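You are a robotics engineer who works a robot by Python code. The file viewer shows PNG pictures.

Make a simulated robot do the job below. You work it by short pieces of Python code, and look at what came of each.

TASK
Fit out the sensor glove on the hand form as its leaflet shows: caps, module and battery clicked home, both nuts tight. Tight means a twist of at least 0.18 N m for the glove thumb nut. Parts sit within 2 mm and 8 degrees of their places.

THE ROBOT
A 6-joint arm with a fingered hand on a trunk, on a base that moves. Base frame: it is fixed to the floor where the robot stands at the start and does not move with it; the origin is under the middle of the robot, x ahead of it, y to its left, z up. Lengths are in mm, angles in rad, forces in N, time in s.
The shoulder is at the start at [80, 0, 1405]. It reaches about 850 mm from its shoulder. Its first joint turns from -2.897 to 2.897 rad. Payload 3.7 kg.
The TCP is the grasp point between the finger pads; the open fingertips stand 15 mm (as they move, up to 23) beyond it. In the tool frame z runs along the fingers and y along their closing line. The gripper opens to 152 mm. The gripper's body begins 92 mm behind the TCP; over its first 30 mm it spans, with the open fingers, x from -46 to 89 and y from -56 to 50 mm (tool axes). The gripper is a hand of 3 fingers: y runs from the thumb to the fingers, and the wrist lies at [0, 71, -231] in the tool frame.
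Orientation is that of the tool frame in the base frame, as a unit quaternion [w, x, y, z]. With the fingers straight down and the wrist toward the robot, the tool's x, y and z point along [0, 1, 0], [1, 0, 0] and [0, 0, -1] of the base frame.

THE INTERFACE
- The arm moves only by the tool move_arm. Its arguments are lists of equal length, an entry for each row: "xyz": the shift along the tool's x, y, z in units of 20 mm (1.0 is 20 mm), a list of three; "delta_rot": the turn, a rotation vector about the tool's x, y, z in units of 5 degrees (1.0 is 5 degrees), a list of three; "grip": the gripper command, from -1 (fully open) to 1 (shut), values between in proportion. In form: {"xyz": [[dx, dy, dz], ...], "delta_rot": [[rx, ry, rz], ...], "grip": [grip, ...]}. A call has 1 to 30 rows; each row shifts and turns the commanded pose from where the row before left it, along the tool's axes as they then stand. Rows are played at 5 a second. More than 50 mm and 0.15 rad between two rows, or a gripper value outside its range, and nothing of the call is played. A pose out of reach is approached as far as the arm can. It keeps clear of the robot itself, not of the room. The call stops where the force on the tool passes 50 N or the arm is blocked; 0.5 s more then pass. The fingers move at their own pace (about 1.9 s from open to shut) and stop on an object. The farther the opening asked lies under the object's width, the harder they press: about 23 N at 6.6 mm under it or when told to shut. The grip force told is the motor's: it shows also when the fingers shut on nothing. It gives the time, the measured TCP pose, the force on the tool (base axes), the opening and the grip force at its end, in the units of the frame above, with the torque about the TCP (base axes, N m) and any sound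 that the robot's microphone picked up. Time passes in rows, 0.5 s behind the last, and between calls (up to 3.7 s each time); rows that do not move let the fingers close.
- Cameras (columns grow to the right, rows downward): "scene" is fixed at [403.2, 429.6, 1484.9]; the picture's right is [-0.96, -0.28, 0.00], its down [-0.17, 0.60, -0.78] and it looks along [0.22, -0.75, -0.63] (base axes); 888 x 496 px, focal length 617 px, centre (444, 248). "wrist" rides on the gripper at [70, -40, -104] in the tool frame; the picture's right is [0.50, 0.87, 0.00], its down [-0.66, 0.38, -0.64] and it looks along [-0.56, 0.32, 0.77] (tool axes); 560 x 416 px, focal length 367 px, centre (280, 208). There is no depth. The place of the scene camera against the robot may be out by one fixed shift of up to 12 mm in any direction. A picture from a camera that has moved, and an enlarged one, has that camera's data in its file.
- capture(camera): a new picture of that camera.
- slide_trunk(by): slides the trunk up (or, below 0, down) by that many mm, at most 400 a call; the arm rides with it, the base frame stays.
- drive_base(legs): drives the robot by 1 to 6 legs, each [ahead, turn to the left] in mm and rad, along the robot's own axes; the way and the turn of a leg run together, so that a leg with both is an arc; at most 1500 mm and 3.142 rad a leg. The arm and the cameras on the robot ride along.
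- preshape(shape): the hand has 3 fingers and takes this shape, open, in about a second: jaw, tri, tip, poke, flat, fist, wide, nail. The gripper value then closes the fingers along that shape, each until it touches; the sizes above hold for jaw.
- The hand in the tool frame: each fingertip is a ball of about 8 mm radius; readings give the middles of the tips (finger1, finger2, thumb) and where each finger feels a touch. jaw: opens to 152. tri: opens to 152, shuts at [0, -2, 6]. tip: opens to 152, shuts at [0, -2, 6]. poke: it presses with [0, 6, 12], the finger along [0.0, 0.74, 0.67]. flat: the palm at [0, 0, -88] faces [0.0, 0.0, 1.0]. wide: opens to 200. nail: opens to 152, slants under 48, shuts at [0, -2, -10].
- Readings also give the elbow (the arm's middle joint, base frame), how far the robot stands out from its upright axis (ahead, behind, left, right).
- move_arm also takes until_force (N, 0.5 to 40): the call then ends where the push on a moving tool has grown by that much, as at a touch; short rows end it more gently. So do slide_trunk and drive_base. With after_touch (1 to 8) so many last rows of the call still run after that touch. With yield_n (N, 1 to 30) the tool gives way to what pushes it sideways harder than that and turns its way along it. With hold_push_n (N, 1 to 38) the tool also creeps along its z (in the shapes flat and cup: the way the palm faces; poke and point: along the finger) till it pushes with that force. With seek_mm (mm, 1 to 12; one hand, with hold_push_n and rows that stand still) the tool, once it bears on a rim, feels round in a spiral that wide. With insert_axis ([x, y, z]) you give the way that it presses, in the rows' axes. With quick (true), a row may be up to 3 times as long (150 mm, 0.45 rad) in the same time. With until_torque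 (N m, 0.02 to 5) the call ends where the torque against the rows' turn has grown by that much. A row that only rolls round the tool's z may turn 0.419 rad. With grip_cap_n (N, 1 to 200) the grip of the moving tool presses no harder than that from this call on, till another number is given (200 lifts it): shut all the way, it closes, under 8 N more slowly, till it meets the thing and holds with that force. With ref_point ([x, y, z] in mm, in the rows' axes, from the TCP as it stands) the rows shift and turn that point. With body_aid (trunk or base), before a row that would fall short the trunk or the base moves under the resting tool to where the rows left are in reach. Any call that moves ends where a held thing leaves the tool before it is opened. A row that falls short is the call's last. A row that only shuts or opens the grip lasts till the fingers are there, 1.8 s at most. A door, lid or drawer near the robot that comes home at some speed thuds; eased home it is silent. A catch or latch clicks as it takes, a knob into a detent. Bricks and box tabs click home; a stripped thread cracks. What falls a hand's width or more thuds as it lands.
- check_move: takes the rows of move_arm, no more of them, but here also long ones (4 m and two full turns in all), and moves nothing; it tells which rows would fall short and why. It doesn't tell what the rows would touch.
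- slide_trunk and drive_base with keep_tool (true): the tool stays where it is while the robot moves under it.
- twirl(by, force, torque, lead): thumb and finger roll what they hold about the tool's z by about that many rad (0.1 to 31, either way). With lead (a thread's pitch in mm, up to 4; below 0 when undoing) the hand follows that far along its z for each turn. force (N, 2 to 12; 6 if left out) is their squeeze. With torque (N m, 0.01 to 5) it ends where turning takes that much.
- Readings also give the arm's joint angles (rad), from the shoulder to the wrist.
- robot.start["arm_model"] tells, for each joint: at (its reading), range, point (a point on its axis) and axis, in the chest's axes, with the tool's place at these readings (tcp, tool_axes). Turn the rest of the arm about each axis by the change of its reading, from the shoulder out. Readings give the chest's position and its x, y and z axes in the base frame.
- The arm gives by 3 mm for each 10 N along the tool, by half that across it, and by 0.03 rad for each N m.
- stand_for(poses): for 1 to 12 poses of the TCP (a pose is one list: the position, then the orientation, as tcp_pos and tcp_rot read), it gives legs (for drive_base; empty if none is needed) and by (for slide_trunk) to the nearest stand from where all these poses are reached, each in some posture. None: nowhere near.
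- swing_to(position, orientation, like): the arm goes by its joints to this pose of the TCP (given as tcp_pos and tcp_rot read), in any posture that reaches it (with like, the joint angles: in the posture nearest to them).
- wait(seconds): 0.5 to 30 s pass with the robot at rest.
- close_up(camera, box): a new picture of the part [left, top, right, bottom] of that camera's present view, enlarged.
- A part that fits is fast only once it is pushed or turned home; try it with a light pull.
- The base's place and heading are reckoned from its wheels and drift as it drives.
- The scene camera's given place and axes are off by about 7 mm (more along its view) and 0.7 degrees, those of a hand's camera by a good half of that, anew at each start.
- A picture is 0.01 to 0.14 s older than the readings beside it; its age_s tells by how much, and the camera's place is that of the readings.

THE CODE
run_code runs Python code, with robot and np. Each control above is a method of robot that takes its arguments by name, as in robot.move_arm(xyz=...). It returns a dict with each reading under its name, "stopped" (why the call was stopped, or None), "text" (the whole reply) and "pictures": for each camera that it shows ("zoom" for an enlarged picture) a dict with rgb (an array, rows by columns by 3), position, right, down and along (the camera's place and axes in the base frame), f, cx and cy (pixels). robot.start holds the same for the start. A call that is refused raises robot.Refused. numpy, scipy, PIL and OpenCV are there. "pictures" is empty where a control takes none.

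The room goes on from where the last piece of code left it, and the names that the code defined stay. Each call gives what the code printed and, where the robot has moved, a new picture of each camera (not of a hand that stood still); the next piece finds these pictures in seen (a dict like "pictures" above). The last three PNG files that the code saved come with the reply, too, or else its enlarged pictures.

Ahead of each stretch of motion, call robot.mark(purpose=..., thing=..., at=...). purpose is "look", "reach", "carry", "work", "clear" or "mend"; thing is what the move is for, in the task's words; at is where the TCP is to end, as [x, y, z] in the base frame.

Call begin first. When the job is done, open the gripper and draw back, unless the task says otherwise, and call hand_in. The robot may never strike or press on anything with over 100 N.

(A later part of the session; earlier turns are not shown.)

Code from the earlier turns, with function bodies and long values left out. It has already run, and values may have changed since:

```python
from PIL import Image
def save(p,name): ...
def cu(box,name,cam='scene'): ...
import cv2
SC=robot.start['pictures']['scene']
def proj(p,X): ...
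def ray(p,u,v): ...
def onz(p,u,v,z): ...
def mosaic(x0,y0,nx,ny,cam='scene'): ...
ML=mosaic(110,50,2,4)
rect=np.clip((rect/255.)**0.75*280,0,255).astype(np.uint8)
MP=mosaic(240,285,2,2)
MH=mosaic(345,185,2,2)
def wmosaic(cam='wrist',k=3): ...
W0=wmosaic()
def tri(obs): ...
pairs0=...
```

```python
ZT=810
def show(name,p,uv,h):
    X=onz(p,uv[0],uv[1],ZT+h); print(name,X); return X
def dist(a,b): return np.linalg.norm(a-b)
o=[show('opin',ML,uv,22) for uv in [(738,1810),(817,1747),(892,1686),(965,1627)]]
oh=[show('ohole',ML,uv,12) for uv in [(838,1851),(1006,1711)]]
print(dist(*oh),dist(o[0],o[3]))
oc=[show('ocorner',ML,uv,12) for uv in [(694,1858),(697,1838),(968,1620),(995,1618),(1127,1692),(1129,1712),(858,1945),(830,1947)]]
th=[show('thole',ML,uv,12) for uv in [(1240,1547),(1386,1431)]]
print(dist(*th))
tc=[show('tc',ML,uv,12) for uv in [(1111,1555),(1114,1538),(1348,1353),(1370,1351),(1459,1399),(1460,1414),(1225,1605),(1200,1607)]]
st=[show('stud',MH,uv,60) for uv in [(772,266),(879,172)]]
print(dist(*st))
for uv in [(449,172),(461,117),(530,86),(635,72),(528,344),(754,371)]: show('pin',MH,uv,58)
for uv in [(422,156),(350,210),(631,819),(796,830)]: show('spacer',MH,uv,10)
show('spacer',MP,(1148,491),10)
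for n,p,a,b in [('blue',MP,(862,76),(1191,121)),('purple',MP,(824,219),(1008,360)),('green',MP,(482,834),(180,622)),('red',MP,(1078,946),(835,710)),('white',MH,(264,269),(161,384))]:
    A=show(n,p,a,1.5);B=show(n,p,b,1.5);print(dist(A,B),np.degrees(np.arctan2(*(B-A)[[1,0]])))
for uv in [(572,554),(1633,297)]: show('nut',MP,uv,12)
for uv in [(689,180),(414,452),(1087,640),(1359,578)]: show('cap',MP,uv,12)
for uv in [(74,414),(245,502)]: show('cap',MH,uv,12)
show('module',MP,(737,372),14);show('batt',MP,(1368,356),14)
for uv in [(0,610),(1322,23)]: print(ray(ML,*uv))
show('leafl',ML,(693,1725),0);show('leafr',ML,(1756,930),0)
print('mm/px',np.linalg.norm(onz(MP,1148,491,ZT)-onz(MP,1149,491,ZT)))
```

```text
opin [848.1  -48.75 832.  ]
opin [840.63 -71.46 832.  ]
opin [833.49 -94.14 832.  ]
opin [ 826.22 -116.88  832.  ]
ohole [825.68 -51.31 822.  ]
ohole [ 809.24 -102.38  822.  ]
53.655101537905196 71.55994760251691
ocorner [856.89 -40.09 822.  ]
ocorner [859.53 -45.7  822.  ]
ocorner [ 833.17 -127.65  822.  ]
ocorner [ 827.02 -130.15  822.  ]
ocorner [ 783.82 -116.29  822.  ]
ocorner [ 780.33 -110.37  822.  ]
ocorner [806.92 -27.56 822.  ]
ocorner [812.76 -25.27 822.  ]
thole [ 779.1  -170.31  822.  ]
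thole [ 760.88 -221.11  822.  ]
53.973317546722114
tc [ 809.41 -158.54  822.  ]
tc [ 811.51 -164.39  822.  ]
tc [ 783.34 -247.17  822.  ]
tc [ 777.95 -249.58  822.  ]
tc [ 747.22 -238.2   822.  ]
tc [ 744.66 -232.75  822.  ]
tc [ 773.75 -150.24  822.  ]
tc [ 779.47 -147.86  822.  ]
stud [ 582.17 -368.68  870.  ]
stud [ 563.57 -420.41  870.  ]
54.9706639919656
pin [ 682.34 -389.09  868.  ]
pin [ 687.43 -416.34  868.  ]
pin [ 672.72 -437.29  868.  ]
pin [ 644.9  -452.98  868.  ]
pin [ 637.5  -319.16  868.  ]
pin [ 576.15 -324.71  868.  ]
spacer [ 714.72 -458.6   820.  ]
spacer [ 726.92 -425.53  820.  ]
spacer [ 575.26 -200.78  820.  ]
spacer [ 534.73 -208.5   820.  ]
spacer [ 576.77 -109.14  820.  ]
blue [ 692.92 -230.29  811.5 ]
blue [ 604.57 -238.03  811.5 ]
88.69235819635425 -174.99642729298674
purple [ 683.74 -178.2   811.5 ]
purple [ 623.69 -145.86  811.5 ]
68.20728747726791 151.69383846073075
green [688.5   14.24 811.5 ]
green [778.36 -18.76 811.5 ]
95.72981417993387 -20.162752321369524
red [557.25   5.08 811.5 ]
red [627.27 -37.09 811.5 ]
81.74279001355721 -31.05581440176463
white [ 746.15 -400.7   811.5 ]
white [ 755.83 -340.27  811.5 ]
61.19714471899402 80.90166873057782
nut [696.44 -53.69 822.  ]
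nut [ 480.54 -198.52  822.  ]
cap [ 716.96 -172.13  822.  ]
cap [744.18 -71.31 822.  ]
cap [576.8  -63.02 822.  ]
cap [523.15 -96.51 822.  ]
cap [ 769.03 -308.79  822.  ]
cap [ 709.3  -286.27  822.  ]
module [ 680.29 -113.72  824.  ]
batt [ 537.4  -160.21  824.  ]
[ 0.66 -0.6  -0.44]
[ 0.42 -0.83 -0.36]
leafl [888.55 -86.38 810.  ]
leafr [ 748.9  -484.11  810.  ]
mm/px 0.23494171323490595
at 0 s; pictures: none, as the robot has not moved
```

```python
from scipy.spatial.transform import Rotation as Rot, Slerp
from scipy.optimize import least_squares
AM=robot.start['arm_model']
q0=np.array(AM['at']); PT=np.array(AM['point']); AX=np.array(AM['axis']); RG=np.array(AM['range'])
for i in range(7):
    n=np.linalg.norm(AX[i]); 
    if n>0: AX[i]/=n
TCP0=np.array(AM['tcp']); RT0=np.array(AM['tool_axes']).T
def rod(a,t):
    K=np.array([[0,-a[2],a[1]],[a[2],0,-a[0]],[-a[1],a[0],0]]); return np.eye(3)+np.sin(t)*K+(1-np.cos(t))*K@K
def fk(q,full=False):
    R=np.eye(3);t=np.zeros(3);pts=[];axs=[]
    for i in range(7):
        pts.append(R@PT[i]+t); axs.append(R@AX[i])
        if i==2: continue
        Ri=rod(AX[i],q[i]-q0[i]); t=t+R@(PT[i]-Ri@PT[i]); R=R@Ri
    if full: return R@TCP0+t,R@RT0,np.array(pts),np.array(axs)
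    return R@TCP0+t,R@RT0
IDX=[0,1,3,4,5,6]
def ik(p,R,qs,lim=True,it=60):
    q=np.array(qs,float)
    for _ in range(it):
        pp,RR,pts,axs=fk(q,True)
        e=np.r_[(p-pp)/300,Rot.from_matrix(R@RR.T).as_rotvec()]
        if np.linalg.norm(e)<1e-4: return q,True
        J=np.array([np.r_[np.cross(axs[i],pp-pts[i])/300,axs[i]] for i in IDX]).T
        dq=J.T@np.linalg.solve(J@J.T+1e-4*np.eye(6),e)
        m=np.abs(dq).max()
        if m>0.4: dq*=0.4/m
        q[IDX]+=dq
        if lim: q=np.clip(q,RG[:,0],RG[:,1])
    return q,False
def Ryaw(deg):
    # tool z down; tool y points along heading deg
    a=np.radians(deg); y=np.array([np.cos(a),np.sin(a),0]); z=np.array([0,0,-1.]); return np.c_[np.cross(y,z),y,z]
def toChest(p,R,base):
    bx,by,bh,cz=base; Rz=rod([0,0,1],bh)
    return Rz.T@(np.array(p,float)-[bx,by,cz]),Rz.T@R
def yawmap(p,base,step=15):
    s='';
    for yaw in range(0,360,step):
        pc,Rc=toChest(p,Ryaw(yaw),base); ok=False;best=None
        az=-np.arctan2(pc[1],pc[0]-80)
        for seed in ([az,0.6,0,1.0,0,-1.0,0],[az,0.6,0,1.0,0,-1.0,2.0],[az,0.6,0,1.0,0,-1.0,-2.0]):
            q,ok=ik(pc,Rc,seed,it=30)
            if ok: break
        s+=('+' if q[6]>0 else '-') if ok else '.'
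    return s
pts={'orange':(820,-78,820),'teal':(778,-198,820),'stud':(572,-395,870),'pinM':(687,-416,868),'sp':(714,-458,818),'nut':(480,-198,818),'green':(705,8,818),'red':(570,0,818),'batt':(470,-355,865)}
for base in [(0,0,0,1405),(0,0,0,1300),(0,0,0,1200),(100,-50,-0.34,1405),(100,-50,-0.34,1300)]:
    print(base)
    for k,p in pts.items(): print('  %7s'%k,yawmap(p,base))
print(np.linalg.norm(PT[3]-PT[1]),np.linalg.norm(PT[5]-PT[3]))
```

```text
(0, 0, 0, 1405)
   orange ........................
     teal ........................
     stud ........................
     pinM ........................
       sp ........................
      nut ..--------.++++++++.....
    green ........................
      red .......-----.+++++......
     batt ....-----.+++++.........
(0, 0, 0, 1300)
   orange ........................
     teal ........................
     stud ........--++............
     pinM ........................
       sp ........................
      nut ....------.+++++++......
    green ........................
      red ..----------.++++++++++.
     batt .--------.++++++++......
(0, 0, 0, 1200)
   orange ........................
     teal ........................
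     stud ......---.++++..........
     pinM ........................
       sp ........................
      nut ......----.+++++........
    green .........---.+++........
      red .......-----.+++++......
     batt ....-----.++++++........
(100, -50, -0.34, 1405)
   orange ........................
     teal ........................
     stud ...-------+++++++.......
     pinM ........................
       sp ........................
      nut ...--------++++++++.....
    green ..........---+++........
      red ..-----------.++++++++++
     batt ..-------.+++++++.......
(100, -50, -0.34, 1300)
   orange ........................
     teal ..........-.++..........
     stud ..-------.+++++++.......
     pinM .......---.+++..........
       sp ........................
      nut .....------.+++++.......
    green ......-------.++++++....
      red .......------.++++++....
     batt ....-----.+++++.........
343.10396383603614 264.01647675855384
at 0 s; pictures: none, as the robot has not moved
```

```python
def vline(obs):
    A=[];b=[]
    for p,uv in obs:
        d=ray(p,*uv)[:2]; n=np.array([-d[1],d[0]]); n/=np.linalg.norm(n); A.append(n); b.append(n@p['position'][:2])
    return np.linalg.lstsq(np.array(A),np.array(b),rcond=None)[0]
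leg=vline([(SC,(535,450)),(W0,(1050,120))]); print('leg',leg)
TH=np.radians(-19.6); U=np.array([np.cos(TH),np.sin(TH),0]); V=np.array([-np.sin(TH),np.cos(TH),0])
print(leg@U[:2],leg@V[:2])
for uv in [(1516,510),(1140,984)]: X=onz(MH,*uv,ZT); print(X,X@U,X@V)
for u0,v0,cz in [(170,0,1250),(170,0,1150),(230,0,1300),(230,0,1220),(280,0,1350),(280,0,1280)]:
    b=u0*U+v0*V; base=(b[0],b[1],TH,cz)
    print(u0,v0,cz,b)
    for k,p in pts.items(): print('  %7s'%k,yawmap(p,base))
def quat(R):
    x,y,z,w=Rot.from_matrix(R).as_quat(); return [w,x,y,z]
poses=[list(map(float,p))+quat(Ryaw(160.4)) for p in pts.values()]
print(robot.stand_for(poses=poses)['text'])
```

```text
leg [ 428.68 -422.03]
545.4117005737966 -253.7774326347012
[ 372.96 -394.22  810.  ] 483.5854300087554 -246.26572956777858
[ 444.52 -190.85  810.  ] 482.7889012630046 -30.679671080108733
170 0 1250 [160.15 -57.03   0.  ]
   orange .......-----.+++++......
     teal .....------.+++++++.....
     stud ....-----.+++++.........
     pinM ...-------.++++++.......
       sp ......----++++..........
      nut ......----.++++.........
    green .......------.++++++....
      red ........-----.++++......
     batt .....----.+++...........
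170 0 1150 [160.15 -57.03   0.  ]
   orange ......------.++++++.....
     teal .....------.+++++++.....
     stud .......--.+++...........
     pinM ....-----..+++++........
       sp .....----.+++++.........
      nut ........................
    green ........-----.++++......
      red ............-.+.........
     batt ........................
230 0 1300 [216.67 -77.15   0.  ]
   orange ......------.+++++++....
     teal ..---------.+++++++++...
     stud ....-----.+++++.........
     pinM ...------.+++++++.......
       sp ....-----.++++++........
      nut ......----.+++++........
    green .......------.++++++....
      red ........-----.+++++.....
     batt ....----.+++++..........
230 0 1220 [216.67 -77.15   0.  ]
   orange ...-.-------.+++++++....
     teal .....------.++++++......
     stud ......---.+++...........
     pinM ....-----..+++++........
       sp ..-------.+++++++.......
      nut ........................
    green ........-----.+++++.....
      red ..........---.++++......
     batt .......-..+.............
280 0 1350 [263.78 -93.93   0.  ]
   orange ....--------.++++++++...
     teal ...--------.+++++++++...
     stud ...------.+++++.........
     pinM ...------.+++++++.......
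       sp ...------.+++++++.......
      nut .....-----.+++++........
    green ......-------.+++++++...
      red ........------.++++++...
     batt ...-----.+++++..........
280 0 1280 [263.78 -93.93   0.  ]
   orange .....-------.+++++++....
     teal .....------.++++++......
     stud ....-----.++++..........
     pinM ....-----.++++++........
       sp ---------.+++++++++.....
      nut ......---...+++.........
    green ........-----.++++++....
      red .........-----.++++.....
     batt ....----.++++...........
legs: [[375.0, 0.0], [0.0, -0.262]]
by: -100.0
at 0 s; pictures: scene, wrist
```

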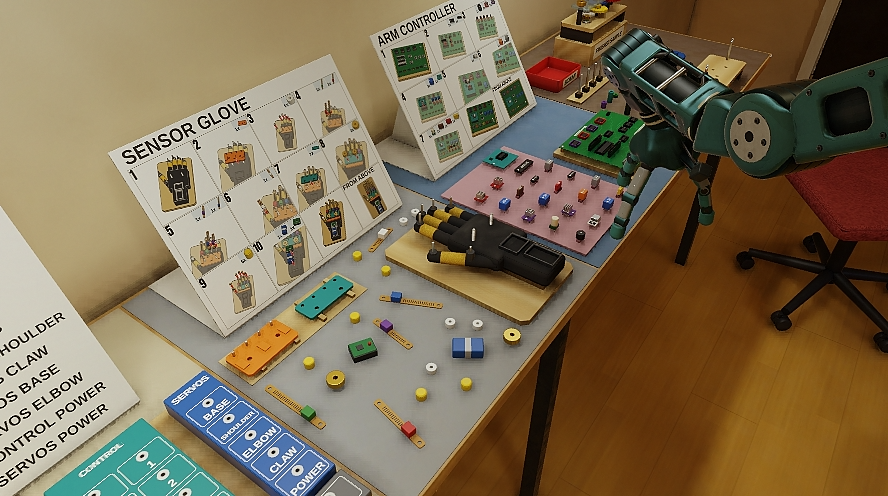

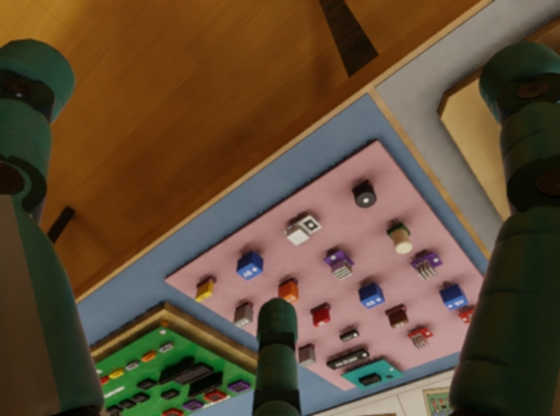

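```python
SH=PT[1].copy(); W_T=RT0.T@(PT[5]-TCP0); A7_T=RT0.T@AX[6]
L1=np.linalg.norm(PT[3]-SH); L2=np.linalg.norm(PT[5]-PT[3])
def elev(v): return np.arctan2(-v[2],np.hypot(v[0],v[1]))
e1_0=elev(PT[3]-SH); e2_0=elev(PT[5]-PT[3]); az0=np.arctan2(*(PT[5]-SH)[[1,0]])
def sang(a,b,n):
    a=a-(a@n)*n;b=b-(b@n)*n; return np.arctan2(np.cross(a,b)@n,a@b)
def wrap(a): return (a+np.pi)%(2*np.pi)-np.pi
def aik(p,R):
    W=p+R@W_T; d=W-SH; D=np.linalg.norm(d)
    if D>L1+L2-0.5 or D<abs(L1-L2)+1: return None
    q=q0.copy(); q[0]=q0[0]-(np.arctan2(d[1],d[0])-az0)
    a=np.arccos((L1*L1+D*D-L2*L2)/(2*L1*D)); b=np.arccos((L2*L2+D*D-L1*L1)/(2*L2*D))
    e=elev(d); e1=e+a; e2=e-b
    q[1]=q0[1]-(e1-e1_0); q[3]=q0[3]+((e1-e2)-(e1_0-e2_0))
    Ra=rod(AX[0],q[0]-q0[0])@rod(AX[1],q[1]-q0[1])@rod(AX[3],q[3]-q0[3])
    Rw=Ra.T@R@RT0.T
    t=Rw@AX[6]
    bend=np.arccos(np.clip(t@AX[4],-1,1)); bend0=np.arccos(AX[6]@AX[4])
    q[5]=q0[5]-(bend-bend0)
    R6=rod(AX[5],q[5]-q0[5])
    d5=sang(R6@AX[6],t,AX[4]); q[4]=wrap(q0[4]+d5)
    R7=(rod(AX[4],d5)@R6).T@Rw
    q[6]=wrap(q0[6]+sang(AX[5],R7@AX[5],AX[6]))
    return q
def margin(q):
    if q is None: return -1
    return min(np.min((q-RG[:,0])[IDX]),np.min((RG[:,1]-q)[IDX]))
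for p,y in [((323.4,-417.2,-482.2),0),((450,-100,-500),100),((450,100,-450),250)]:
    q=aik(np.array(p),Ryaw(y)); print(q,fk(q)[0],np.degrees(Rot.from_matrix(fk(q)[1]@Ryaw(y).T).magnitude()))
def ymap(p,base,step=10,m=0.04):
    s=''
    for yaw in range(0,360,step):
        q=aik(*toChest(p,Ryaw(yaw),base))
        s+=('+' if q[6]>0 else '-') if margin(q)>m else '.'
    return s
pts={'orange':(820,-78,825),'teal':(778,-198,825),'stud':(572,-395,870),'pinM':(687,-416,868),'pinMhi':(687,-416,910),'pinT':(576,-325,868),'sp':(714,-458,825),'white':(749,-383,825),'cap':(769,-309,825),'nut':(480,-198,825),'green':(705,8,825),'red':(570,0,825),'blue':(675,-232,825),'purple':(668,-170,825),'module':(680,-114,825),'batt':(537,-160,825),'battS':(470,-355,865)}
print(' '*9,''.join(str(i//10%10) if i%3==0 else ' ' for i in range(0,36)))
for u0,v0,cz in [(250,80,1300),(300,80,1350),(300,80,1400),(350,80,1400),(350,80,1450),(400,80,1450)]:
    b=u0*U+v0*V; base=(b[0],b[1],TH,cz)
    print(u0,v0,cz,b)
    for k,p in pts.items(): print('  %7s'%k,ymap(p,base))
```

```text
[ 0.93  0.76  0.    0.84 -0.6  -1.99 -1.07] [ 323.4 -417.2 -482.2] 4.913192218866679e-07
[ 0.09  0.2   0.    1.73 -0.68 -1.68 -1.99] [ 450.01 -100.03 -500.02] 5.705516704079395e-07
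[-0.1   0.21  0.    1.91  0.63 -1.74  2.25] [ 449.97  100.02 -449.97] 5.888343419672838e-07
          0  0  0  0  1  1  1  2  2  2  3  3  
250 80 1300 [262.35  -8.5    0.  ]
   orange .......----------..++++++++++.......
     teal ......----------.++++++++++.........
     stud .....-------..+++++++...............
     pinM ...----------..++++++++++...........
   pinMhi ....---------..++++++++.............
     pinT ......------...++++++...............
       sp ......-------.+++++++...............
    white ....----------.+++++++++............
      cap ...-----------..++++++++++++........
      nut ......-------.+++++++...............
    green ...........-------..++++++++........
      red ............-------.+++++++.........
     blue .......--------.++++++++............
   purple ........-------..++++++++...........
   module .........-------..++++++++..........
     batt ........------..+++++++.............
    battS .....------..++++++.................
300 80 1350 [309.45 -25.27   0.  ]
   orange .......----------..+++++++++++......
     teal ......----------.++++++++++.........
     stud ...--------..++++++++...............
     pinM ..-----------.++++++++++............
   pinMhi ....--------..+++++++++.............
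     pinT .....-------..+++++++...............
       sp ....---------.+++++++++.............
    white ..-----------..+++++++++++..........
      cap ..------------..+++++++++++++.+....-
      nut ....--------.++++++++...............
    green ..........---------.+++++++++.......
      red ............-------..++++++++.......
     blue ......---------.+++++++++...........
   purple .......--------..++++++++...........
   module ........---------.++++++++..........
     batt .......-------..+++++++.............
    battS ...-------..+++++++.................
300 80 1400 [309.45 -25.27   0.  ]
   orange ...--------------..++++++++++++++...
     teal .---------------.+++++++++++++++....
     stud ..----------.++++++++++.............
     pinM -------------.+++++++++++++.........
   pinMhi ..-----------.+++++++++++...........
     pinT ...---------..+++++++++.............
       sp .......------.++++++................
    white .....---------.++++++++.............
      cap ...-----------..+++++++++++.........
      nut ...---------.++++++++++.............
    green .........----------.+++++++++++.....
      red ..........----------.+++++++++......
     blue ....-----------.+++++++++++.........
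   purple ......----------.++++++++++.........
   module .......----------.++++++++++........
     batt .....---------.++++++++++...........
    battS .---------..+++++++++...............
350 80 1400 [356.56 -42.04   0.  ]
   orange ......------------.++++++++++++.....
     teal .....-----------.+++++++++++........
     stud ..---------..+++++++++..............
     pinM ..----------..+++++++++++...........
   pinMhi ...---------..+++++++++.............
     pinT ...---------.+++++++++..............
       sp ...---------..+++++++++.............
    white -------------..+++++++++++++........
      cap .-------------..+++++++++++++.......
      nut ..---------.+++++++++...............
    green ..........---------..++++++++++.....
      red ...........----------.+++++++++.....
     blue .....---------..++++++++++..........
   purple ......----------.+++++++++..........
   module .......----------.++++++++++........
     batt .....---------.+++++++++............
    battS .---------.+++++++++................
350 80 1450 [356.56 -42.04   0.  ]
   orange ------------------.+++++++++++++++++
     teal ----------------.+++++++++++++++++--
     stud -----------..++++++++++.............
     pinM ------------..++++++++++++++......--
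   pinMhi .-----------..+++++++++++...........
     pinT ..----------.++++++++++.............
       sp ......-------.++++++................
    white ....---------..+++++++++............
      cap ..------------..++++++++++++........
      nut -----------.+++++++++++.............
    green ........------------.++++++++++++...
      red ..........-----------++++++++++++...
     blue ..-------------.++++++++++++........
   purple ....------------.+++++++++++........
   module .....------------.++++++++++++......
     batt ...-----------.+++++++++++..........
    battS ----------.++++++++++..............-
400 80 1450 [403.66 -58.82   0.  ]
   orange ....--------------.++++++++++++++...
     teal ...-------------.+++++++++++++......
     stud ----------..++++++++++..............
     pinM ------------.+++++++++++++..........
   pinMhi ..----------.+++++++++++............
     pinT .----------.++++++++++..............
       sp ..----------.++++++++++.............
    white -------------.++++++++++++++.......-
      cap --------------.++++++++++++++++++---
      nut ---------.+++++++++++.............--
    green .........-----------.++++++++++++...
      red ...........------------+++++++++++..
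     blue ...-----------.++++++++++++.........
   purple ....------------.+++++++++++........
   module ......-----------.+++++++++++.......
     batt ..-----------++++++++++++...........
    battS ---------.++++++++++...............-
at 0 s; pictures: none, as the robot has not moved
```

```python
def segdist(p1,q1,p2,q2):
    t=np.linspace(0,1,25)[:,None]; A=p1+(q1-p1)*t
    d=q2-p2; s=np.clip((A-p2)@d/(d@d),0,1)[:,None]
    return np.linalg.norm(A-(p2+s*d),axis=1).min()
def occl(p,yaw,base,tgt=None):
    q=aik(*toChest(p,Ryaw(yaw),base))
    if q is None: return np.nan
    _,_,P,_=fk(q,True); Rz=rod([0,0,1],base[2]); P=P@Rz.T+[base[0],base[1],base[3]]
    tgt=np.array(p if tgt is None else tgt,float)
    return min(segdist(P[i],P[j],SC['position'],tgt) for i,j in [(0,1),(1,3),(3,4),(4,5)])-48
for u0,v0,cz in [(235,-60,1300),(235,0,1310),(235,-120,1280),(300,90,1370),(330,90,1405),(380,90,1450),(380,200,1405),(420,200,1450)]:
    b=u0*U+v0*V; base=(b[0],b[1],TH,cz)
    print(u0,v0,cz,b)
    for k,p in pts.items(): print('  %7s'%k,ymap(p,base),[round(float(occl(p,y,base))) if np.isfinite(occl(p,y,base)) else None for y in (70,100,220)])
```

```text
+++++++++....... [63, 57, 135]
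      nut ..........-------.+++++++........... [47, 56, 128]
    green ..........----------..+++++++++..... [51, 36, 115]
      red .............-------..++++++++...... [39, 27, 117]
     blue ........---------.+++++++++......... [45, 48, 128]
   purple ..........-------..++++++++......... [45, 46, 129]
   module ..........--------..++++++++........ [47, 43, 128]
     batt ...........-------.+++++++.......... [44, 49, 133]
    battS ........-----..+++++................ [19, 40, 77]
235 0 1310 [221.38 -78.83   0.  ]
   orange ........----------..++++++++++...... [None, 49, 123]
     teal .....------------.++++++++++++...... [51, 46, 125]
     stud ......-------..+++++++.............. [9, 27, 83]
     pinM ....----------..+++++++++........... [27, 37, 108]
   pinMhi ......--------..++++++++............ [20, 31, 101]
     pinT .......-------..++++++.............. [15, 32, 89]
       sp .....---------.++++++++............. [52, 50, 135]
    white .....----------.++++++++++.......... [53, 50, 129]
      cap ....-----------..+++++++++++........ [53, 49, 127]
      nut ........-------..++++++............. [37, 50, 103]
    green ..........---------..+++++++++...... [40, 30, 113]
      red .............-------.++++++++....... [33, 25, 117]
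     blue .......---------..++++++++.......... [34, 40, 118]
   purple .........--------.++++++++.......... [35, 39, 121]
   module .........--------..++++++++......... [37, 37, 122]
     batt ..........------..+++++++........... [36, 45, 120]
    battS ......------..++++++................ [4, 25, 61]
235 -120 1280 [ 181.13 -191.88    0.  ]
   orange .............------..++++++......... [None, None, 129]
     teal ......------------..+++++++++++..... [77, 62, 137]
     stud .........-----...+++++.............. [27, 43, 105]
     pinM .......--------..++++++++........... [43, 51, 123]
   pinMhi ........-------..+++++++............ [35, 44, 115]
     pinT ..........------..+++++............. [33, 47, 114]
       sp ...------------..++++++++++++....... [59, 60, 135]
    white ....------------..+++++++++++....... [66, 63, 139]
      cap .....------------.++++++++++++...... [71, 64, 140]
      nut ............------..++++++.......... [51, 58, 141]
    green ..........----------..+++++++++++... [63, 41, 115]
      red ..............-------..+++++++...... [42, 28, 117]
     blue ..........-------..++++++++......... [52, 53, 134]
   purple ..........--------..++++++++........ [53, 51, 134]
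   module ...........--------..++++++++....... [55, 48, 131]
     batt .............------..++++++......... [48, 51, 139]
    battS ..........----..+++++............... [28, 49, 92]
300 90 1370 [312.81 -15.85   0.  ]
   orange ......-----------..++++++++++++..... [46, 38, 115]
     teal ....------------.+++++++++++........ [35, 35, 110]
     stud ...--------..+++++++++.............. [-15, 2, 47]
     pinM .------------.++++++++++++..+....... [7, 17, 87]
   pinMhi ...---------..++++++++++............ [-1, 11, 78]
     pinT ....--------..++++++++.............. [-6, 10, 52]
       sp .....--------.+++++++............... [43, 33, None]
    white ....---------..++++++++++........... [34, 34, 113]
      cap .-------------..+++++++++++++....... [33, 35, 105]
      nut ....--------.++++++++............... [17, 27, 26]
    green .........----------.+++++++++....... [37, 30, 112]
      red ...........--------.+++++++++....... [38, 28, 117]
     blue .....---------..+++++++++........... [22, 30, 93]
   purple ......---------..+++++++++.......... [27, 34, 102]
   module .......---------..+++++++++......... [32, 35, 111]
     batt ......--------.+++++++++............ [30, 40, 71]
    battS ..--------..++++++++................ [-30, -14, 8]
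330 90 1405 [341.07 -25.91   0.  ]
   orange .....------------..+++++++++++++.... [55, 45, 119]
     teal ....------------.++++++++++++....... [43, 42, 113]
     stud ..---------..+++++++++.............. [-15, -2, 39]
     pinM ------------..+++++++++++++..++.--.- [11, 18, 87]
   pinMhi ..----------..++++++++++............ [2, 11, 73]
     pinT ...---------.+++++++++.............. [-4, 9, 41]
       sp .....-------..+++++++............... [49, 37, None]
    white ...----------..++++++++++........... [40, 37, 116]
      cap --------------..+++++++++++++....... [39, 40, 107]
      nut ..---------.++++++++++.............. [20, 20, -7]
    green .........----------.++++++++++...... [46, 36, 115]
      red ...........---------.+++++++++...... [46, 28, 117]
     blue ....----------..++++++++++.......... [30, 37, 92]
   purple .....----------..++++++++++......... [37, 41, 104]
   module .......----------.++++++++++........ [42, 42, 115]
     batt ....----------.+++++++++............ [40, 45, 57]
    battS .---------.+++++++++................ [-38, -27, -4]
380 90 1450 [388.17 -42.69   0.  ]
   orange ...---------------.+++++++++++++++.. [67, 56, 125]
     teal ..--------------.+++++++++++++...... [55, 53, 117]
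     stud -----------.+++++++++++............. [-18, -14, 38]
     pinM ------------.+++++++++++++++.....--- [17, 17, 86]
   pinMhi .-----------..++++++++++............ [4, 9, 65]
     pinT .----------..++++++++++............. [-6, -1, 22]
       sp ....--------.++++++++............... [57, 43, None]
    white ..-----------.+++++++++++........... [47, 42, 118]
      cap --------------.++++++++++++++++++--- [48, 47, 108]
      nut ----------++++++++++++.............- [6, -37, 12]
    green ........------------.+++++++++++.... [60, 44, 115]
      red ..........------------+++++++++++... [52, 28, 117]
     blue ..------------.++++++++++++......... [42, 46, 88]
   purple ....-----------.++++++++++++........ [52, 52, 103]
   module .....------------.+++++++++++....... [57, 52, 121]
     batt ..-----------.+++++++++++........... [53, 52, 11]
    battS ---------.++++++++++...............- [-32, -30, 15]
380 200 1405 [425.07  60.94   0.  ]
   orange .....-----------.+++++++++++........ [19, 19, 85]
     teal ...-----------.+++++++++++.......... [-3, 4, 58]
     stud ----------.+++++++++++.............- [-26, -39, 37]
     pinM -----------..++++++++++............. [-28, -31, 96]
   pinMhi -----------..+++++++++++++.......--- [-46, -36, 56]
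     pinT ----------.++++++++++............... [-37, -43, -10]
       sp .......----.+++++................... [60, 29, None]
    white ...---------.+++++++++.............. [10, -4, None]
      cap -------------.++++++++++++++.......- [-5, -7, 64]
      nut --------..+++++++++................- [-1, -8, -7]
    green ........---------.++++++++++........ [30, 27, 92]
      red .......---------+++++++++........... [40, 28, -25]
     blue ..----------.+++++++++++............ [-26, -16, 16]
   purple ...----------.++++++++++............ [-12, -3, 22]
   module ....----------.++++++++++........... [5, 12, 43]
     batt ----------.++++++++++............... [-43, -40, -36]
    battS --------..++++++++++..............-- [0, -18, 17]
420 200 1450 [462.75  47.52   0.  ]
   orange ....------------.++++++++++++....... [35, 32, 88]
     teal .-------------.+++++++++++++........ [9, 11, 54]
     stud ---------..+++++++++++++++++-------- [0, -11, 77]
     pinM -----------.+++++++++++............. [0, -19, 123]
   pinMhi -----------.++++++++++++++.......--- [-23, -42, 75]
     pinT ---------..+++++++++++.............- [-8, -18, 22]
       sp .......----.++++.................... [88, 53, None]
    white ...---------.++++++++............... [36, 13, None]
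      cap ------------..+++++++++++++........- [11, 1, 81]
      nut --------++++++++++++............---- [36, 26, 40]
    green ......------------++++++++++++...... [47, 39, 97]
      red ......---------..++++++++........... [52, 28, 32]
     blue ------------.++++++++++++........... [-21, -22, 15]
   purple .-----------.++++++++++++........... [-7, -5, 3]
   module ..------------.+++++++++++.......... [18, 20, 18]
     batt ---------.+++++++++++.............-- [-5, 8, 19]
    battS --------.++++++++++++...........---- [25, 10, 66]
at 0 s; pictures: none, as the robot has not moved
```

```python
def czr(p,yaw,b,m=0.04):
    ok=[];sg=''
    for cz in range(1200,1481,10):
        good=True
        for dz in (0,25):
            q=aik(*toChest(np.array(p)+[0,0,dz],Ryaw(yaw),(*b,cz)))
            good&=margin(q)>m
        if good: ok.append(cz); sg='+' if q[6]>0 else '-'
    return (ok[0],ok[-1],sg) if ok else None
req={'orange':((820,-78,828),(578,-397,862),0,[40.4,100.4,160.4,220.4]),
'teal':((778,-198,828),(582,-398,868),0,[40.4,100.4,220.4]),
'red':((573,-4,826),(625,-375,872),11.4,[59,119,179,239]),
'green':((706,8,826),(617,-398,872),.6,[69.8,129.8,189.8,249.8]),
'blue':((674,-232,826),(609,-420,872),155.4,[275,35,155]),
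'purple':((667,-169,826),(601,-443,872),-171.3,[241.7,1.7,121.7]),
'white':((749,-382,826),(595,-323,872),-76,[171,111,231,291]),
'module':((680,-114,826),(515,-375,868),-140,[120,180,240,300]),
'batt':((537,-160,826),(470,-358,868),-35,[105,165,225]),
'sp':((714,-458,826),(687,-416,868),0,[70,100,130,190])}
for b in [(250,0,0),(290,-21,-0.15),(340,0,0),(221,-79,TH)]:
    print(b)
    for k,(a,c,rot,ys) in req.items():
        print('  ',k,[(y,czr(a,y,b),czr(c,y+rot,b)) for y in ys if czr(a,y,b) and czr(c,y+rot,b)])
```

```text
(250, 0, 0)
   orange [(100.4, (1200, 1430, '-'), (1200, 1480, '-')), (160.4, (1260, 1480, '-'), (1200, 1480, '+')), (220.4, (1200, 1460, '+'), (1350, 1450, '+'))]
   teal [(40.4, (1330, 1360, '-'), (1290, 1480, '-')), (100.4, (1200, 1460, '-'), (1200, 1480, '-')), (220.4, (1200, 1440, '+'), (1350, 1460, '+'))]
   red [(59, (1480, 1480, '-'), (1210, 1480, '-')), (239, (1290, 1480, '+'), (1400, 1410, '+'))]
   green [(69.8, (1410, 1480, '-'), (1200, 1480, '-')), (189.8, (1360, 1480, '+'), (1210, 1480, '+'))]
   blue [(275, (1420, 1440, '+'), (1200, 1480, '-')), (35, (1390, 1460, '-'), (1200, 1470, '+'))]
   purple [(241.7, (1340, 1480, '+'), (1200, 1470, '-')), (1.7, (1470, 1470, '-'), (1200, 1440, '+'))]
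   white [(171, (1200, 1380, '+'), (1210, 1480, '-')), (111, (1200, 1390, '-'), (1380, 1480, '-')), (231, (1200, 1240, '+'), (1210, 1480, '+'))]
   module [(120, (1210, 1480, '-'), (1470, 1470, '-')), (180, (1200, 1480, '+'), (1310, 1480, '-')), (240, (1300, 1480, '+'), (1210, 1480, '-')), (300, (1460, 1480, '+'), (1220, 1480, '+'))]
   batt [(105, (1240, 1480, '-'), (1240, 1480, '-')), (165, (1260, 1480, '+'), (1220, 1480, '+')), (225, (1360, 1480, '+'), (1340, 1480, '+'))]
   sp [(70, (1200, 1270, '-'), (1200, 1410, '-')), (100, (1200, 1330, '-'), (1200, 1450, '-')), (190, (1200, 1270, '+'), (1200, 1410, '+'))]
(290, -21, -0.15)
   orange [(40.4, (1390, 1390, '-'), (1320, 1480, '-')), (100.4, (1240, 1470, '-'), (1200, 1480, '-')), (160.4, (1200, 1480, '-'), (1210, 1480, '+')), (220.4, (1200, 1480, '+'), (1390, 1480, '+'))]
   teal [(40.4, (1380, 1430, '-'), (1320, 1480, '-')), (100.4, (1200, 1480, '-'), (1200, 1480, '-')), (220.4, (1210, 1480, '+'), (1390, 1480, '+'))]
   red [(179, (1310, 1480, '-'), (1270, 1480, '+')), (239, (1280, 1480, '+'), (1450, 1480, '+'))]
   green [(69.8, (1440, 1480, '-'), (1230, 1480, '-')), (249.8, (1270, 1480, '+'), (1440, 1460, '+'))]
   blue [(275, (1450, 1480, '+'), (1210, 1480, '-')), (35, (1420, 1480, '-'), (1260, 1480, '+'))]
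   purple [(241.7, (1350, 1480, '+'), (1200, 1480, '-'))]
   white [(171, (1200, 1450, '+'), (1240, 1480, '-')), (111, (1200, 1450, '-'), (1400, 1480, '-')), (231, (1240, 1350, '+'), (1240, 1480, '+'))]
   module [(180, (1210, 1480, '+'), (1330, 1480, '-')), (240, (1310, 1480, '+'), (1270, 1480, '-')), (300, (1480, 1480, '+'), (1260, 1480, '+'))]
   batt [(105, (1290, 1480, '-'), (1250, 1480, '-')), (165, (1300, 1480, '+'), (1240, 1480, '+')), (225, (1370, 1480, '+'), (1380, 1480, '+'))]
   sp [(70, (1200, 1370, '-'), (1200, 1480, '-')), (100, (1200, 1410, '-'), (1200, 1480, '-')), (190, (1200, 1370, '+'), (1200, 1480, '+'))]
(340, 0, 0)
   orange [(40.4, (1430, 1450, '-'), (1280, 1480, '-')), (100.4, (1250, 1480, '-'), (1300, 1480, '-')), (160.4, (1370, 1480, '-'), (1220, 1480, '+')), (220.4, (1200, 1480, '+'), (1410, 1480, '+'))]
   teal [(40.4, (1390, 1470, '-'), (1290, 1480, '-')), (100.4, (1200, 1480, '-'), (1290, 1480, '-')), (220.4, (1250, 1480, '+'), (1410, 1480, '+'))]
   red [(119, (1310, 1480, '-'), (1290, 1480, '+')), (239, (1310, 1480, '+'), (1460, 1470, '+'))]
   green [(69.8, (1450, 1480, '-'), (1210, 1480, '-')), (129.8, (1250, 1480, '-'), (1230, 1480, '+')), (189.8, (1350, 1480, '+'), (1290, 1480, '+')), (249.8, (1300, 1480, '+'), (1450, 1450, '+'))]
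   blue [(275, (1470, 1480, '+'), (1200, 1480, '-')), (35, (1400, 1480, '-'), (1280, 1480, '+'))]
   purple [(241.7, (1400, 1480, '+'), (1200, 1480, '-'))]
   white [(171, (1200, 1460, '+'), (1230, 1480, '-')), (111, (1200, 1470, '-'), (1370, 1480, '-')), (231, (1280, 1360, '+'), (1250, 1480, '+'))]
   module [(120, (1230, 1480, '-'), (1480, 1480, '-')), (180, (1220, 1480, '+'), (1290, 1480, '-'))]
   batt [(105, (1310, 1480, '-'), (1240, 1480, '-')), (165, (1300, 1480, '+'), (1240, 1480, '+')), (225, (1430, 1480, '+'), (1400, 1480, '+'))]
   sp [(70, (1200, 1390, '-'), (1200, 1480, '-')), (100, (1200, 1420, '-'), (1200, 1480, '-')), (130, (1370, 1430, '+'), (1440, 1480, '+')), (190, (1200, 1360, '+'), (1210, 1470, '+'))]
(221, -79, np.float64(-0.3420845333908886))
   orange [(100.4, (1200, 1370, '-'), (1210, 1480, '-')), (160.4, (1200, 1450, '-'), (1210, 1480, '+')), (220.4, (1200, 1440, '+'), (1350, 1480, '+'))]
   teal [(100.4, (1200, 1440, '-'), (1220, 1480, '-')), (220.4, (1200, 1460, '+'), (1350, 1480, '+'))]
   red [(119, (1340, 1480, '-'), (1340, 1480, '-')), (179, (1210, 1480, '-'), (1230, 1480, '+')), (239, (1230, 1480, '+'), (1420, 1480, '+'))]
   green [(69.8, (1410, 1440, '-'), (1270, 1480, '-')), (129.8, (1230, 1480, '-'), (1470, 1480, '-')), (249.8, (1200, 1480, '+'), (1420, 1480, '+'))]
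   blue [(275, (1410, 1480, '+'), (1260, 1480, '-')), (35, (1430, 1470, '-'), (1230, 1480, '+'))]
   purple [(241.7, (1280, 1480, '+'), (1240, 1480, '-'))]
   white [(171, (1200, 1440, '+'), (1270, 1480, '-')), (111, (1200, 1430, '-'), (1460, 1480, '-')), (231, (1200, 1350, '+'), (1320, 1480, '+'))]
   module [(240, (1240, 1480, '+'), (1240, 1480, '-')), (300, (1430, 1480, '+'), (1250, 1480, '+'))]
   batt [(105, (1290, 1480, '-'), (1300, 1480, '-')), (225, (1280, 1480, '+'), (1330, 1480, '+'))]
   sp [(70, (1200, 1350, '-'), (1220, 1460, '-')), (100, (1200, 1400, '-'), (1200, 1480, '-')), (130, (1260, 1430, '-'), (1260, 1480, '-')), (190, (1200, 1390, '+'), (1200, 1480, '+'))]
at 0 s; pictures: none, as the robot has not moved
```

```python
LAST=robot.start
LOG=[]
def Rq(r):
    w,x,y,z=r['tcp_rot']; return Rot.from_quat([x,y,z,w]).as_matrix()
def yaw_of(R): return np.degrees(np.arctan2(R[1,1],R[0,1]))
def brief(r):
    R=Rq(r)
    print('t',r['time'],'p',r['tcp_pos'],'yaw %.2f'%yaw_of(R),'tilt',np.degrees(R[:2,2]),'F',r['force'],'M',r['moment'],'gap',r['finger_gap'],'ff',r['finger_force'],'stop',r['stopped'])
    known=('time','tcp_pos','tcp_rot','force:','moment','finger_gap','finger_force','shape','fingertips','joint angles','elbow','trunk travel','robot x','stands out','chest')
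    for l in r['text'].split('\n'):
        if l.strip() and not l.startswith(known): print('   >',l)
def rec(r):
    global LAST
    LAST=r; LOG.append({k:v for k,v in r.items() if k!='pictures'}); brief(r); return r
robot.mark(purpose='reach',thing='orange plate',at=[570,-471,923])
r=rec(robot.drive_base(legs=[[300,-0.12]]))
print(r['text'])
```

```text
t 2.5 p [572.2, -470.6, 920.8] yaw -6.49 tilt [-0.08  0.09] F [-0.7, 0.0, -0.9] M [0.03, 0.02, -0.01] gap 151.5 ff 0.1 stop None
time: 2.5
tcp_pos: [572.2, -470.6, 920.8]
tcp_rot: [-0.001, 0.746, 0.666, 0.0]
force: [-0.7, 0.0, -0.9]
moment: [0.03, 0.02, -0.01]
finger_gap: 151.5
finger_force: 0.1
shape: jaw
fingertips: [[72.9, 42.1, 6.2], [-73.1, 42.4, 6.2], [0.2, -84.3, 5.8]]
joint angles: [0.925, 0.756, 0.0, 0.843, -0.597, -1.991, -1.065]
elbow: [505.8, -253.0, 1181.3]
trunk travel left (down, up): [-765.0, 75.0]
robot x, y, heading: [295.2, -16.7, -0.113]
stands out: [456.0, 268.0, 304.0, 503.0]
chest position: [300.4, -17.6, 1404.7]
chest axes: [[0.9934, -0.115, -0.0013], [0.115, 0.9934, 0.0002], [0.0013, -0.0003, 1.0]]
at 2 s; pictures: scene, wrist
```

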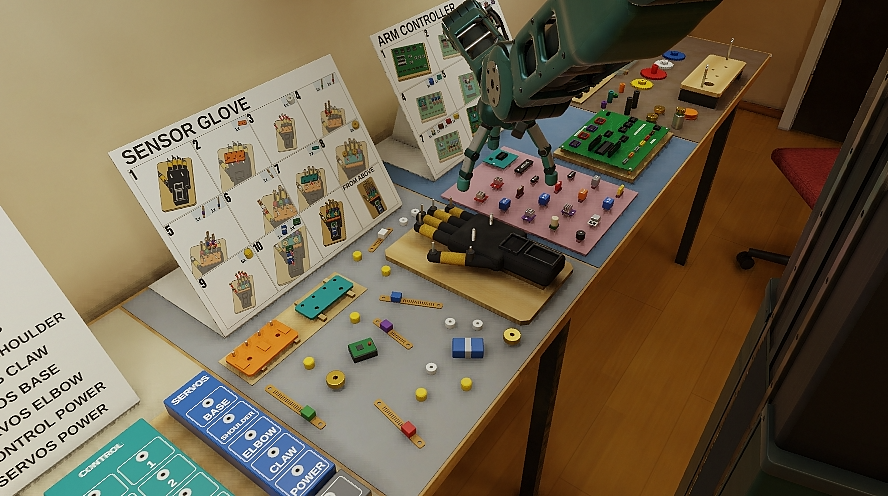

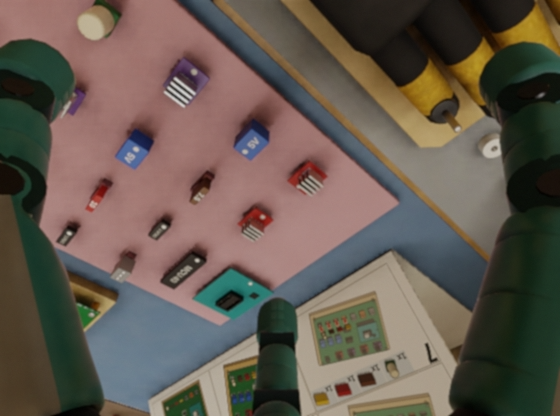

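```python
r=robot.capture(camera='wrist'); print(r.keys()); print(r['text'])
W1=wmosaic(); save(W1,'w.png')
print({k:v for k,v in W1.items() if k!='rgb'})
print({k:v for k,v in seen['wrist'].items() if k!='rgb'})
```

```text
dict_keys(['stopped', 'text', 'taken', 'pictures'])
taken
{'position': array([ 541.7, -395.1, 1025.6]), 'right': array([ 0.92,  0.4 , -0.  ]), 'down': array([ 0.3 , -0.7 ,  0.64]), 'along': array([ 0.26, -0.59, -0.76]), 'f': 1101.9, 'cx': 840.0, 'cy': 624.0, 'age_s': 0.036}
{'position': array([ 541.7, -395.1, 1025.6]), 'right': array([ 0.92,  0.4 , -0.  ]), 'down': array([ 0.3 , -0.7 ,  0.64]), 'along': array([ 0.26, -0.59, -0.76]), 'f': 367.3, 'cx': 280.0, 'cy': 208.0, 'age_s': 0.036}
at 2 s; pictures: w.png
```

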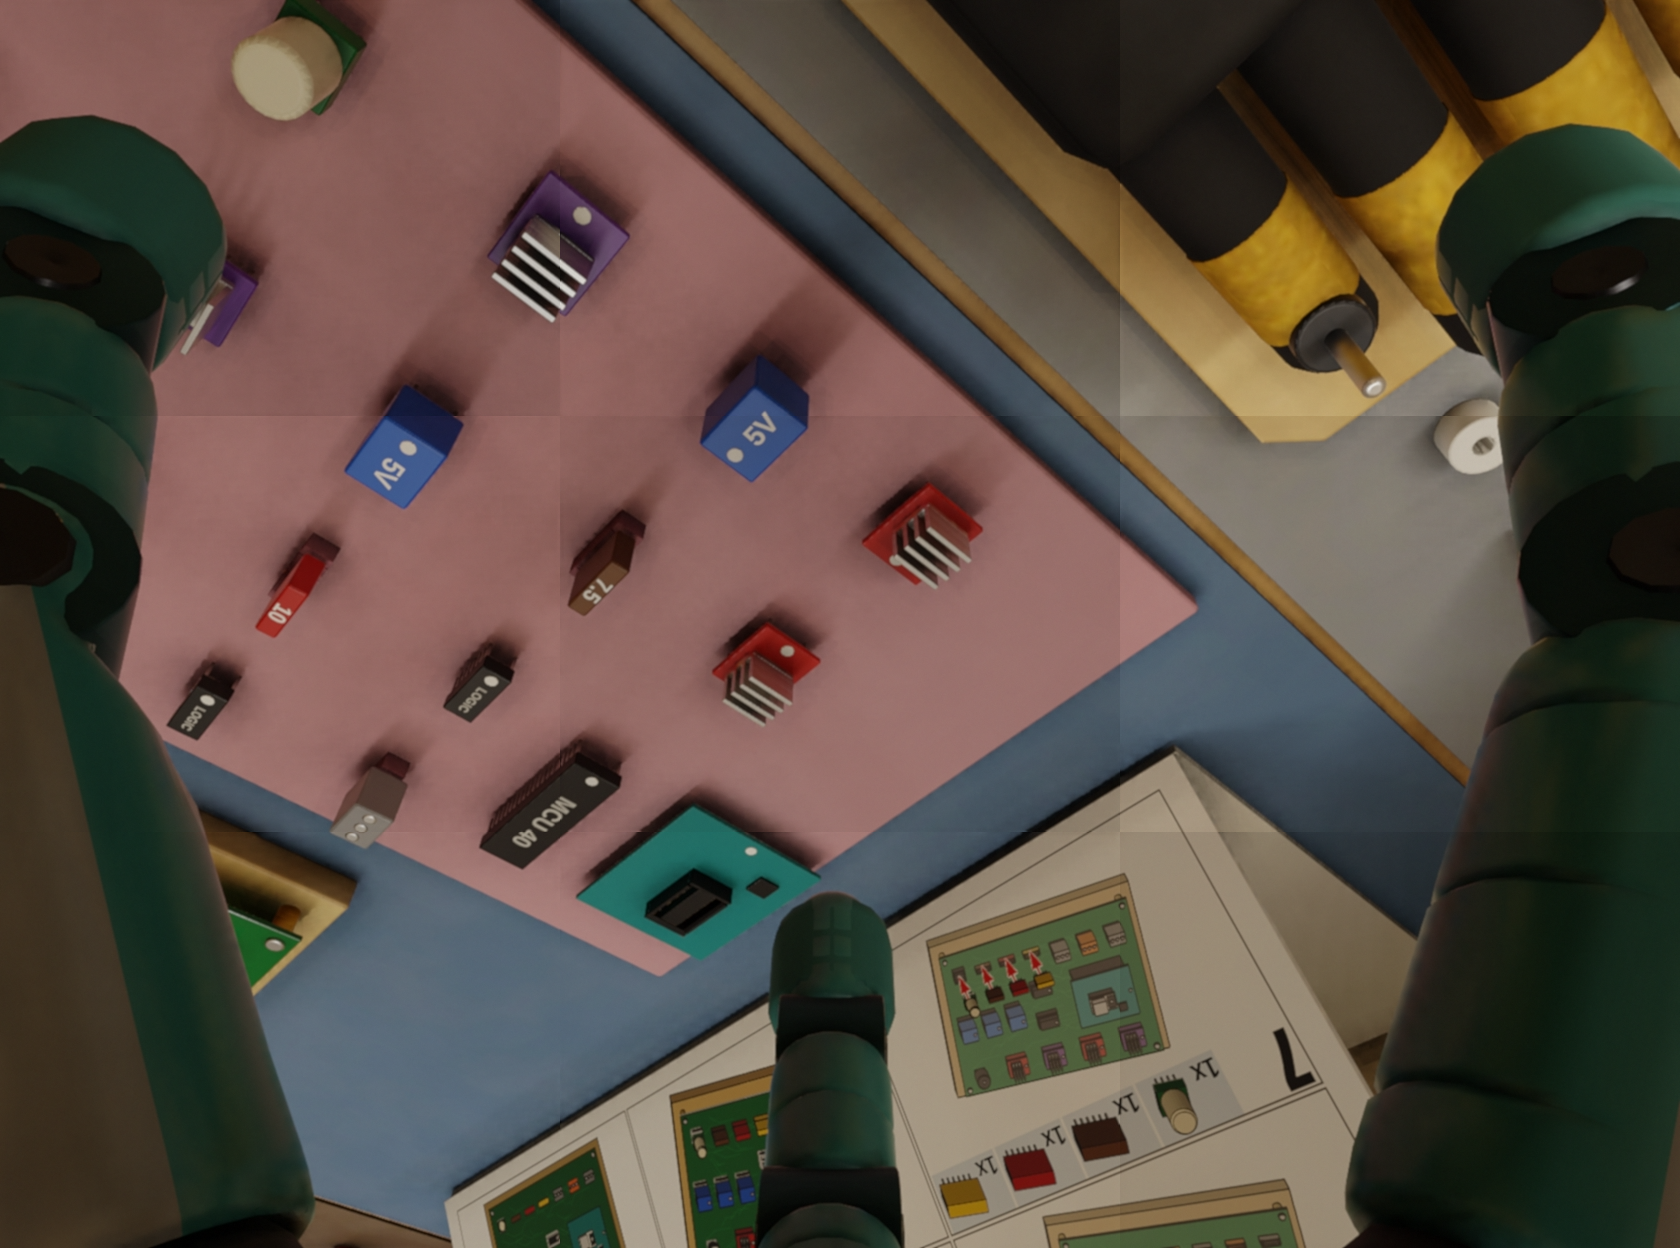

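```python
def ortho(M):
    u,s,vt=np.linalg.svd(M); return u@vt
def camR(p): return ortho(np.c_[p['right'],p['down'],p['along']])
a40=np.radians(40); 
RC_T=np.c_[[0.5,np.sqrt(3)/2,0],[-np.cos(a40)*np.sqrt(3)/2,np.cos(a40)*0.5,-np.sin(a40)],[-np.sin(a40)*np.sqrt(3)/2,np.sin(a40)*0.5,np.cos(a40)]]
PC_T=np.array([69.5,-40.0,-104.0])
print(RC_T, np.degrees(Rot.from_matrix((Rq(robot.start)@RC_T).T@camR(robot.start['pictures']['wrist'])).as_rotvec()))
def tool_of(p):
    R=camR(p)@RC_T.T; return p['position']-R@PC_T,R
def pose():
    return tool_of(robot.capture(camera='wrist')['pictures']['wrist'])
def g_of(gap): return float(np.clip(1-2*gap/152.,-1,1))
GRIP=-1.0
def RR(x): return Ryaw(x) if np.isscalar(x) else x
def plan(p0,R0,wps,vmax=40.,wmax=0.14,blend=35.,ease=True,vend=None):
    """wps: list of (pos, yaw or R). returns dense poses, one a row; corners are rounded"""
    P=[np.array(p0,float)]+[np.array(w[0],float) for w in wps]; Rs=[R0]+[RR(w[1]) for w in wps]
    L=[max(np.linalg.norm(P[i+1]-P[i]),Rot.from_matrix(Rs[i].T@Rs[i+1]).magnitude()*vmax/wmax,1e-6) for i in range(len(P)-1)]
    S=np.r_[0,np.cumsum(L)]
    sl=Slerp(S,Rot.from_matrix(np.array(Rs)))
    lin=lambda s: np.array([np.interp(s,S,[p[k] for p in P]) for k in range(3)])
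    def at(s):
        for i in range(1,len(P)-1):
            b=min(blend,L[i-1]*0.45,L[i]*0.45)
            if abs(s-S[i])<b:
                t=(s-S[i]+b)/(2*b); return (1-t)**2*lin(S[i]-b)+2*t*(1-t)*P[i]+t*t*lin(S[i]+b)
        return lin(s)
    T=S[-1]; n=max(1,int(np.ceil(T/vmax)))
    if ease:
        n=max(2,n)
        while True:
            w=np.minimum(1,np.minimum((np.arange(n)+0.8)/2.2,(n-np.arange(n)-0.3)/2.6))
            if T*w.max()/w.sum()<=vmax: break
            n+=1
    else: w=np.ones(n)
    ss=np.minimum(np.cumsum(w)/w.sum()*T,T)
    return [(at(s),sl(s).as_matrix()) for s in ss]
def rows_of(p0,R0,poses):
    xyz=[];rot=[];p,R=np.array(p0,float),R0
    for pn,Rn in poses:
        xyz.append((R.T@(pn-p)/20).tolist()); rot.append((np.degrees(Rot.from_matrix(R.T@Rn).as_rotvec())/5).tolist()); p,R=pn,Rn
    return xyz,rot
def base_now():
    c=LAST['chest position']; return (c[0],c[1],LAST['robot x, y, heading'][2],c[2])
def vet(poses,base=None,quiet=False):
    base=base or base_now(); qs=[aik(*toChest(p,R,base)) for p,R in poses]
    ms=[margin(q) for q in qs]
    jump=max([np.abs(a-b).max() for a,b in zip(qs[:-1],qs[1:]) if a is not None and b is not None]+[0])
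    if not quiet: print('rows',len(poses),'min margin %.2f'%min(ms),'at',int(np.argmin(ms)),'max jump %.2f'%jump,'q_end',qs[-1])
    return min(ms)>0.01 and jump<0.6
def go(wps,grip=None,gfrom=0.0,dry=False,force=False,kw={},**pk):
    global GRIP
    p0,R0=pose(); poses=plan(p0,R0,wps,**pk); ok=vet(poses)
    xyz,rot=rows_of(p0,R0,poses); n=len(xyz)
    g=[GRIP if (grip is None or i<gfrom*n) else grip for i in range(n)]
    if dry or not (ok or force):
        print('NOT MOVED'); 
        for i in range(0,1): print(robot.check_move(xyz=xyz[:30],delta_rot=rot[:30],grip=g[:30])['text'])
        return None
    for i in range(0,n,30):
        r=robot.move_arm(xyz=xyz[i:i+30],delta_rot=rot[i:i+30],grip=g[i:i+30],**kw)
        if r['stopped']: break
    GRIP=g[-1]; rec(r)
    p,R=pose(); print('   err',p-poses[-1][0],np.degrees(Rot.from_matrix(R@poses[-1][1].T).as_rotvec()))
    return r
print(pose())
robot.mark(purpose='reach',thing='orange plate',at=[818,-78,828])
r=go([((580,-385,955),40)])
W2=wmosaic(); save(W2,'w.png')
```

```text
[[ 0.5  -0.66 -0.56]
 [ 0.87  0.38  0.32]
 [ 0.   -0.64  0.77]] [-0.02 -0.03 -0.02]
(array([ 573.48, -468.92,  921.74]), array([[ 0.12,  0.99,  0.  ],
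       [ 0.99, -0.12, -0.  ],
       [-0.  ,  0.  , -1.  ]]))
rows 8 min margin -0.00 at 1 max jump 0.15 q_end [ 0.78  0.36  0.    1.68 -0.75 -1.92 -1.9 ]
NOT MOVED
every row is in reach
fingertips at the last pose, as now bent (base frame): [[563.0, -303.0, 951.0], [657.0, -415.0, 950.0], [514.0, -440.0, 950.0]]
at 2 s; pictures: scene, wrist, w.png
```

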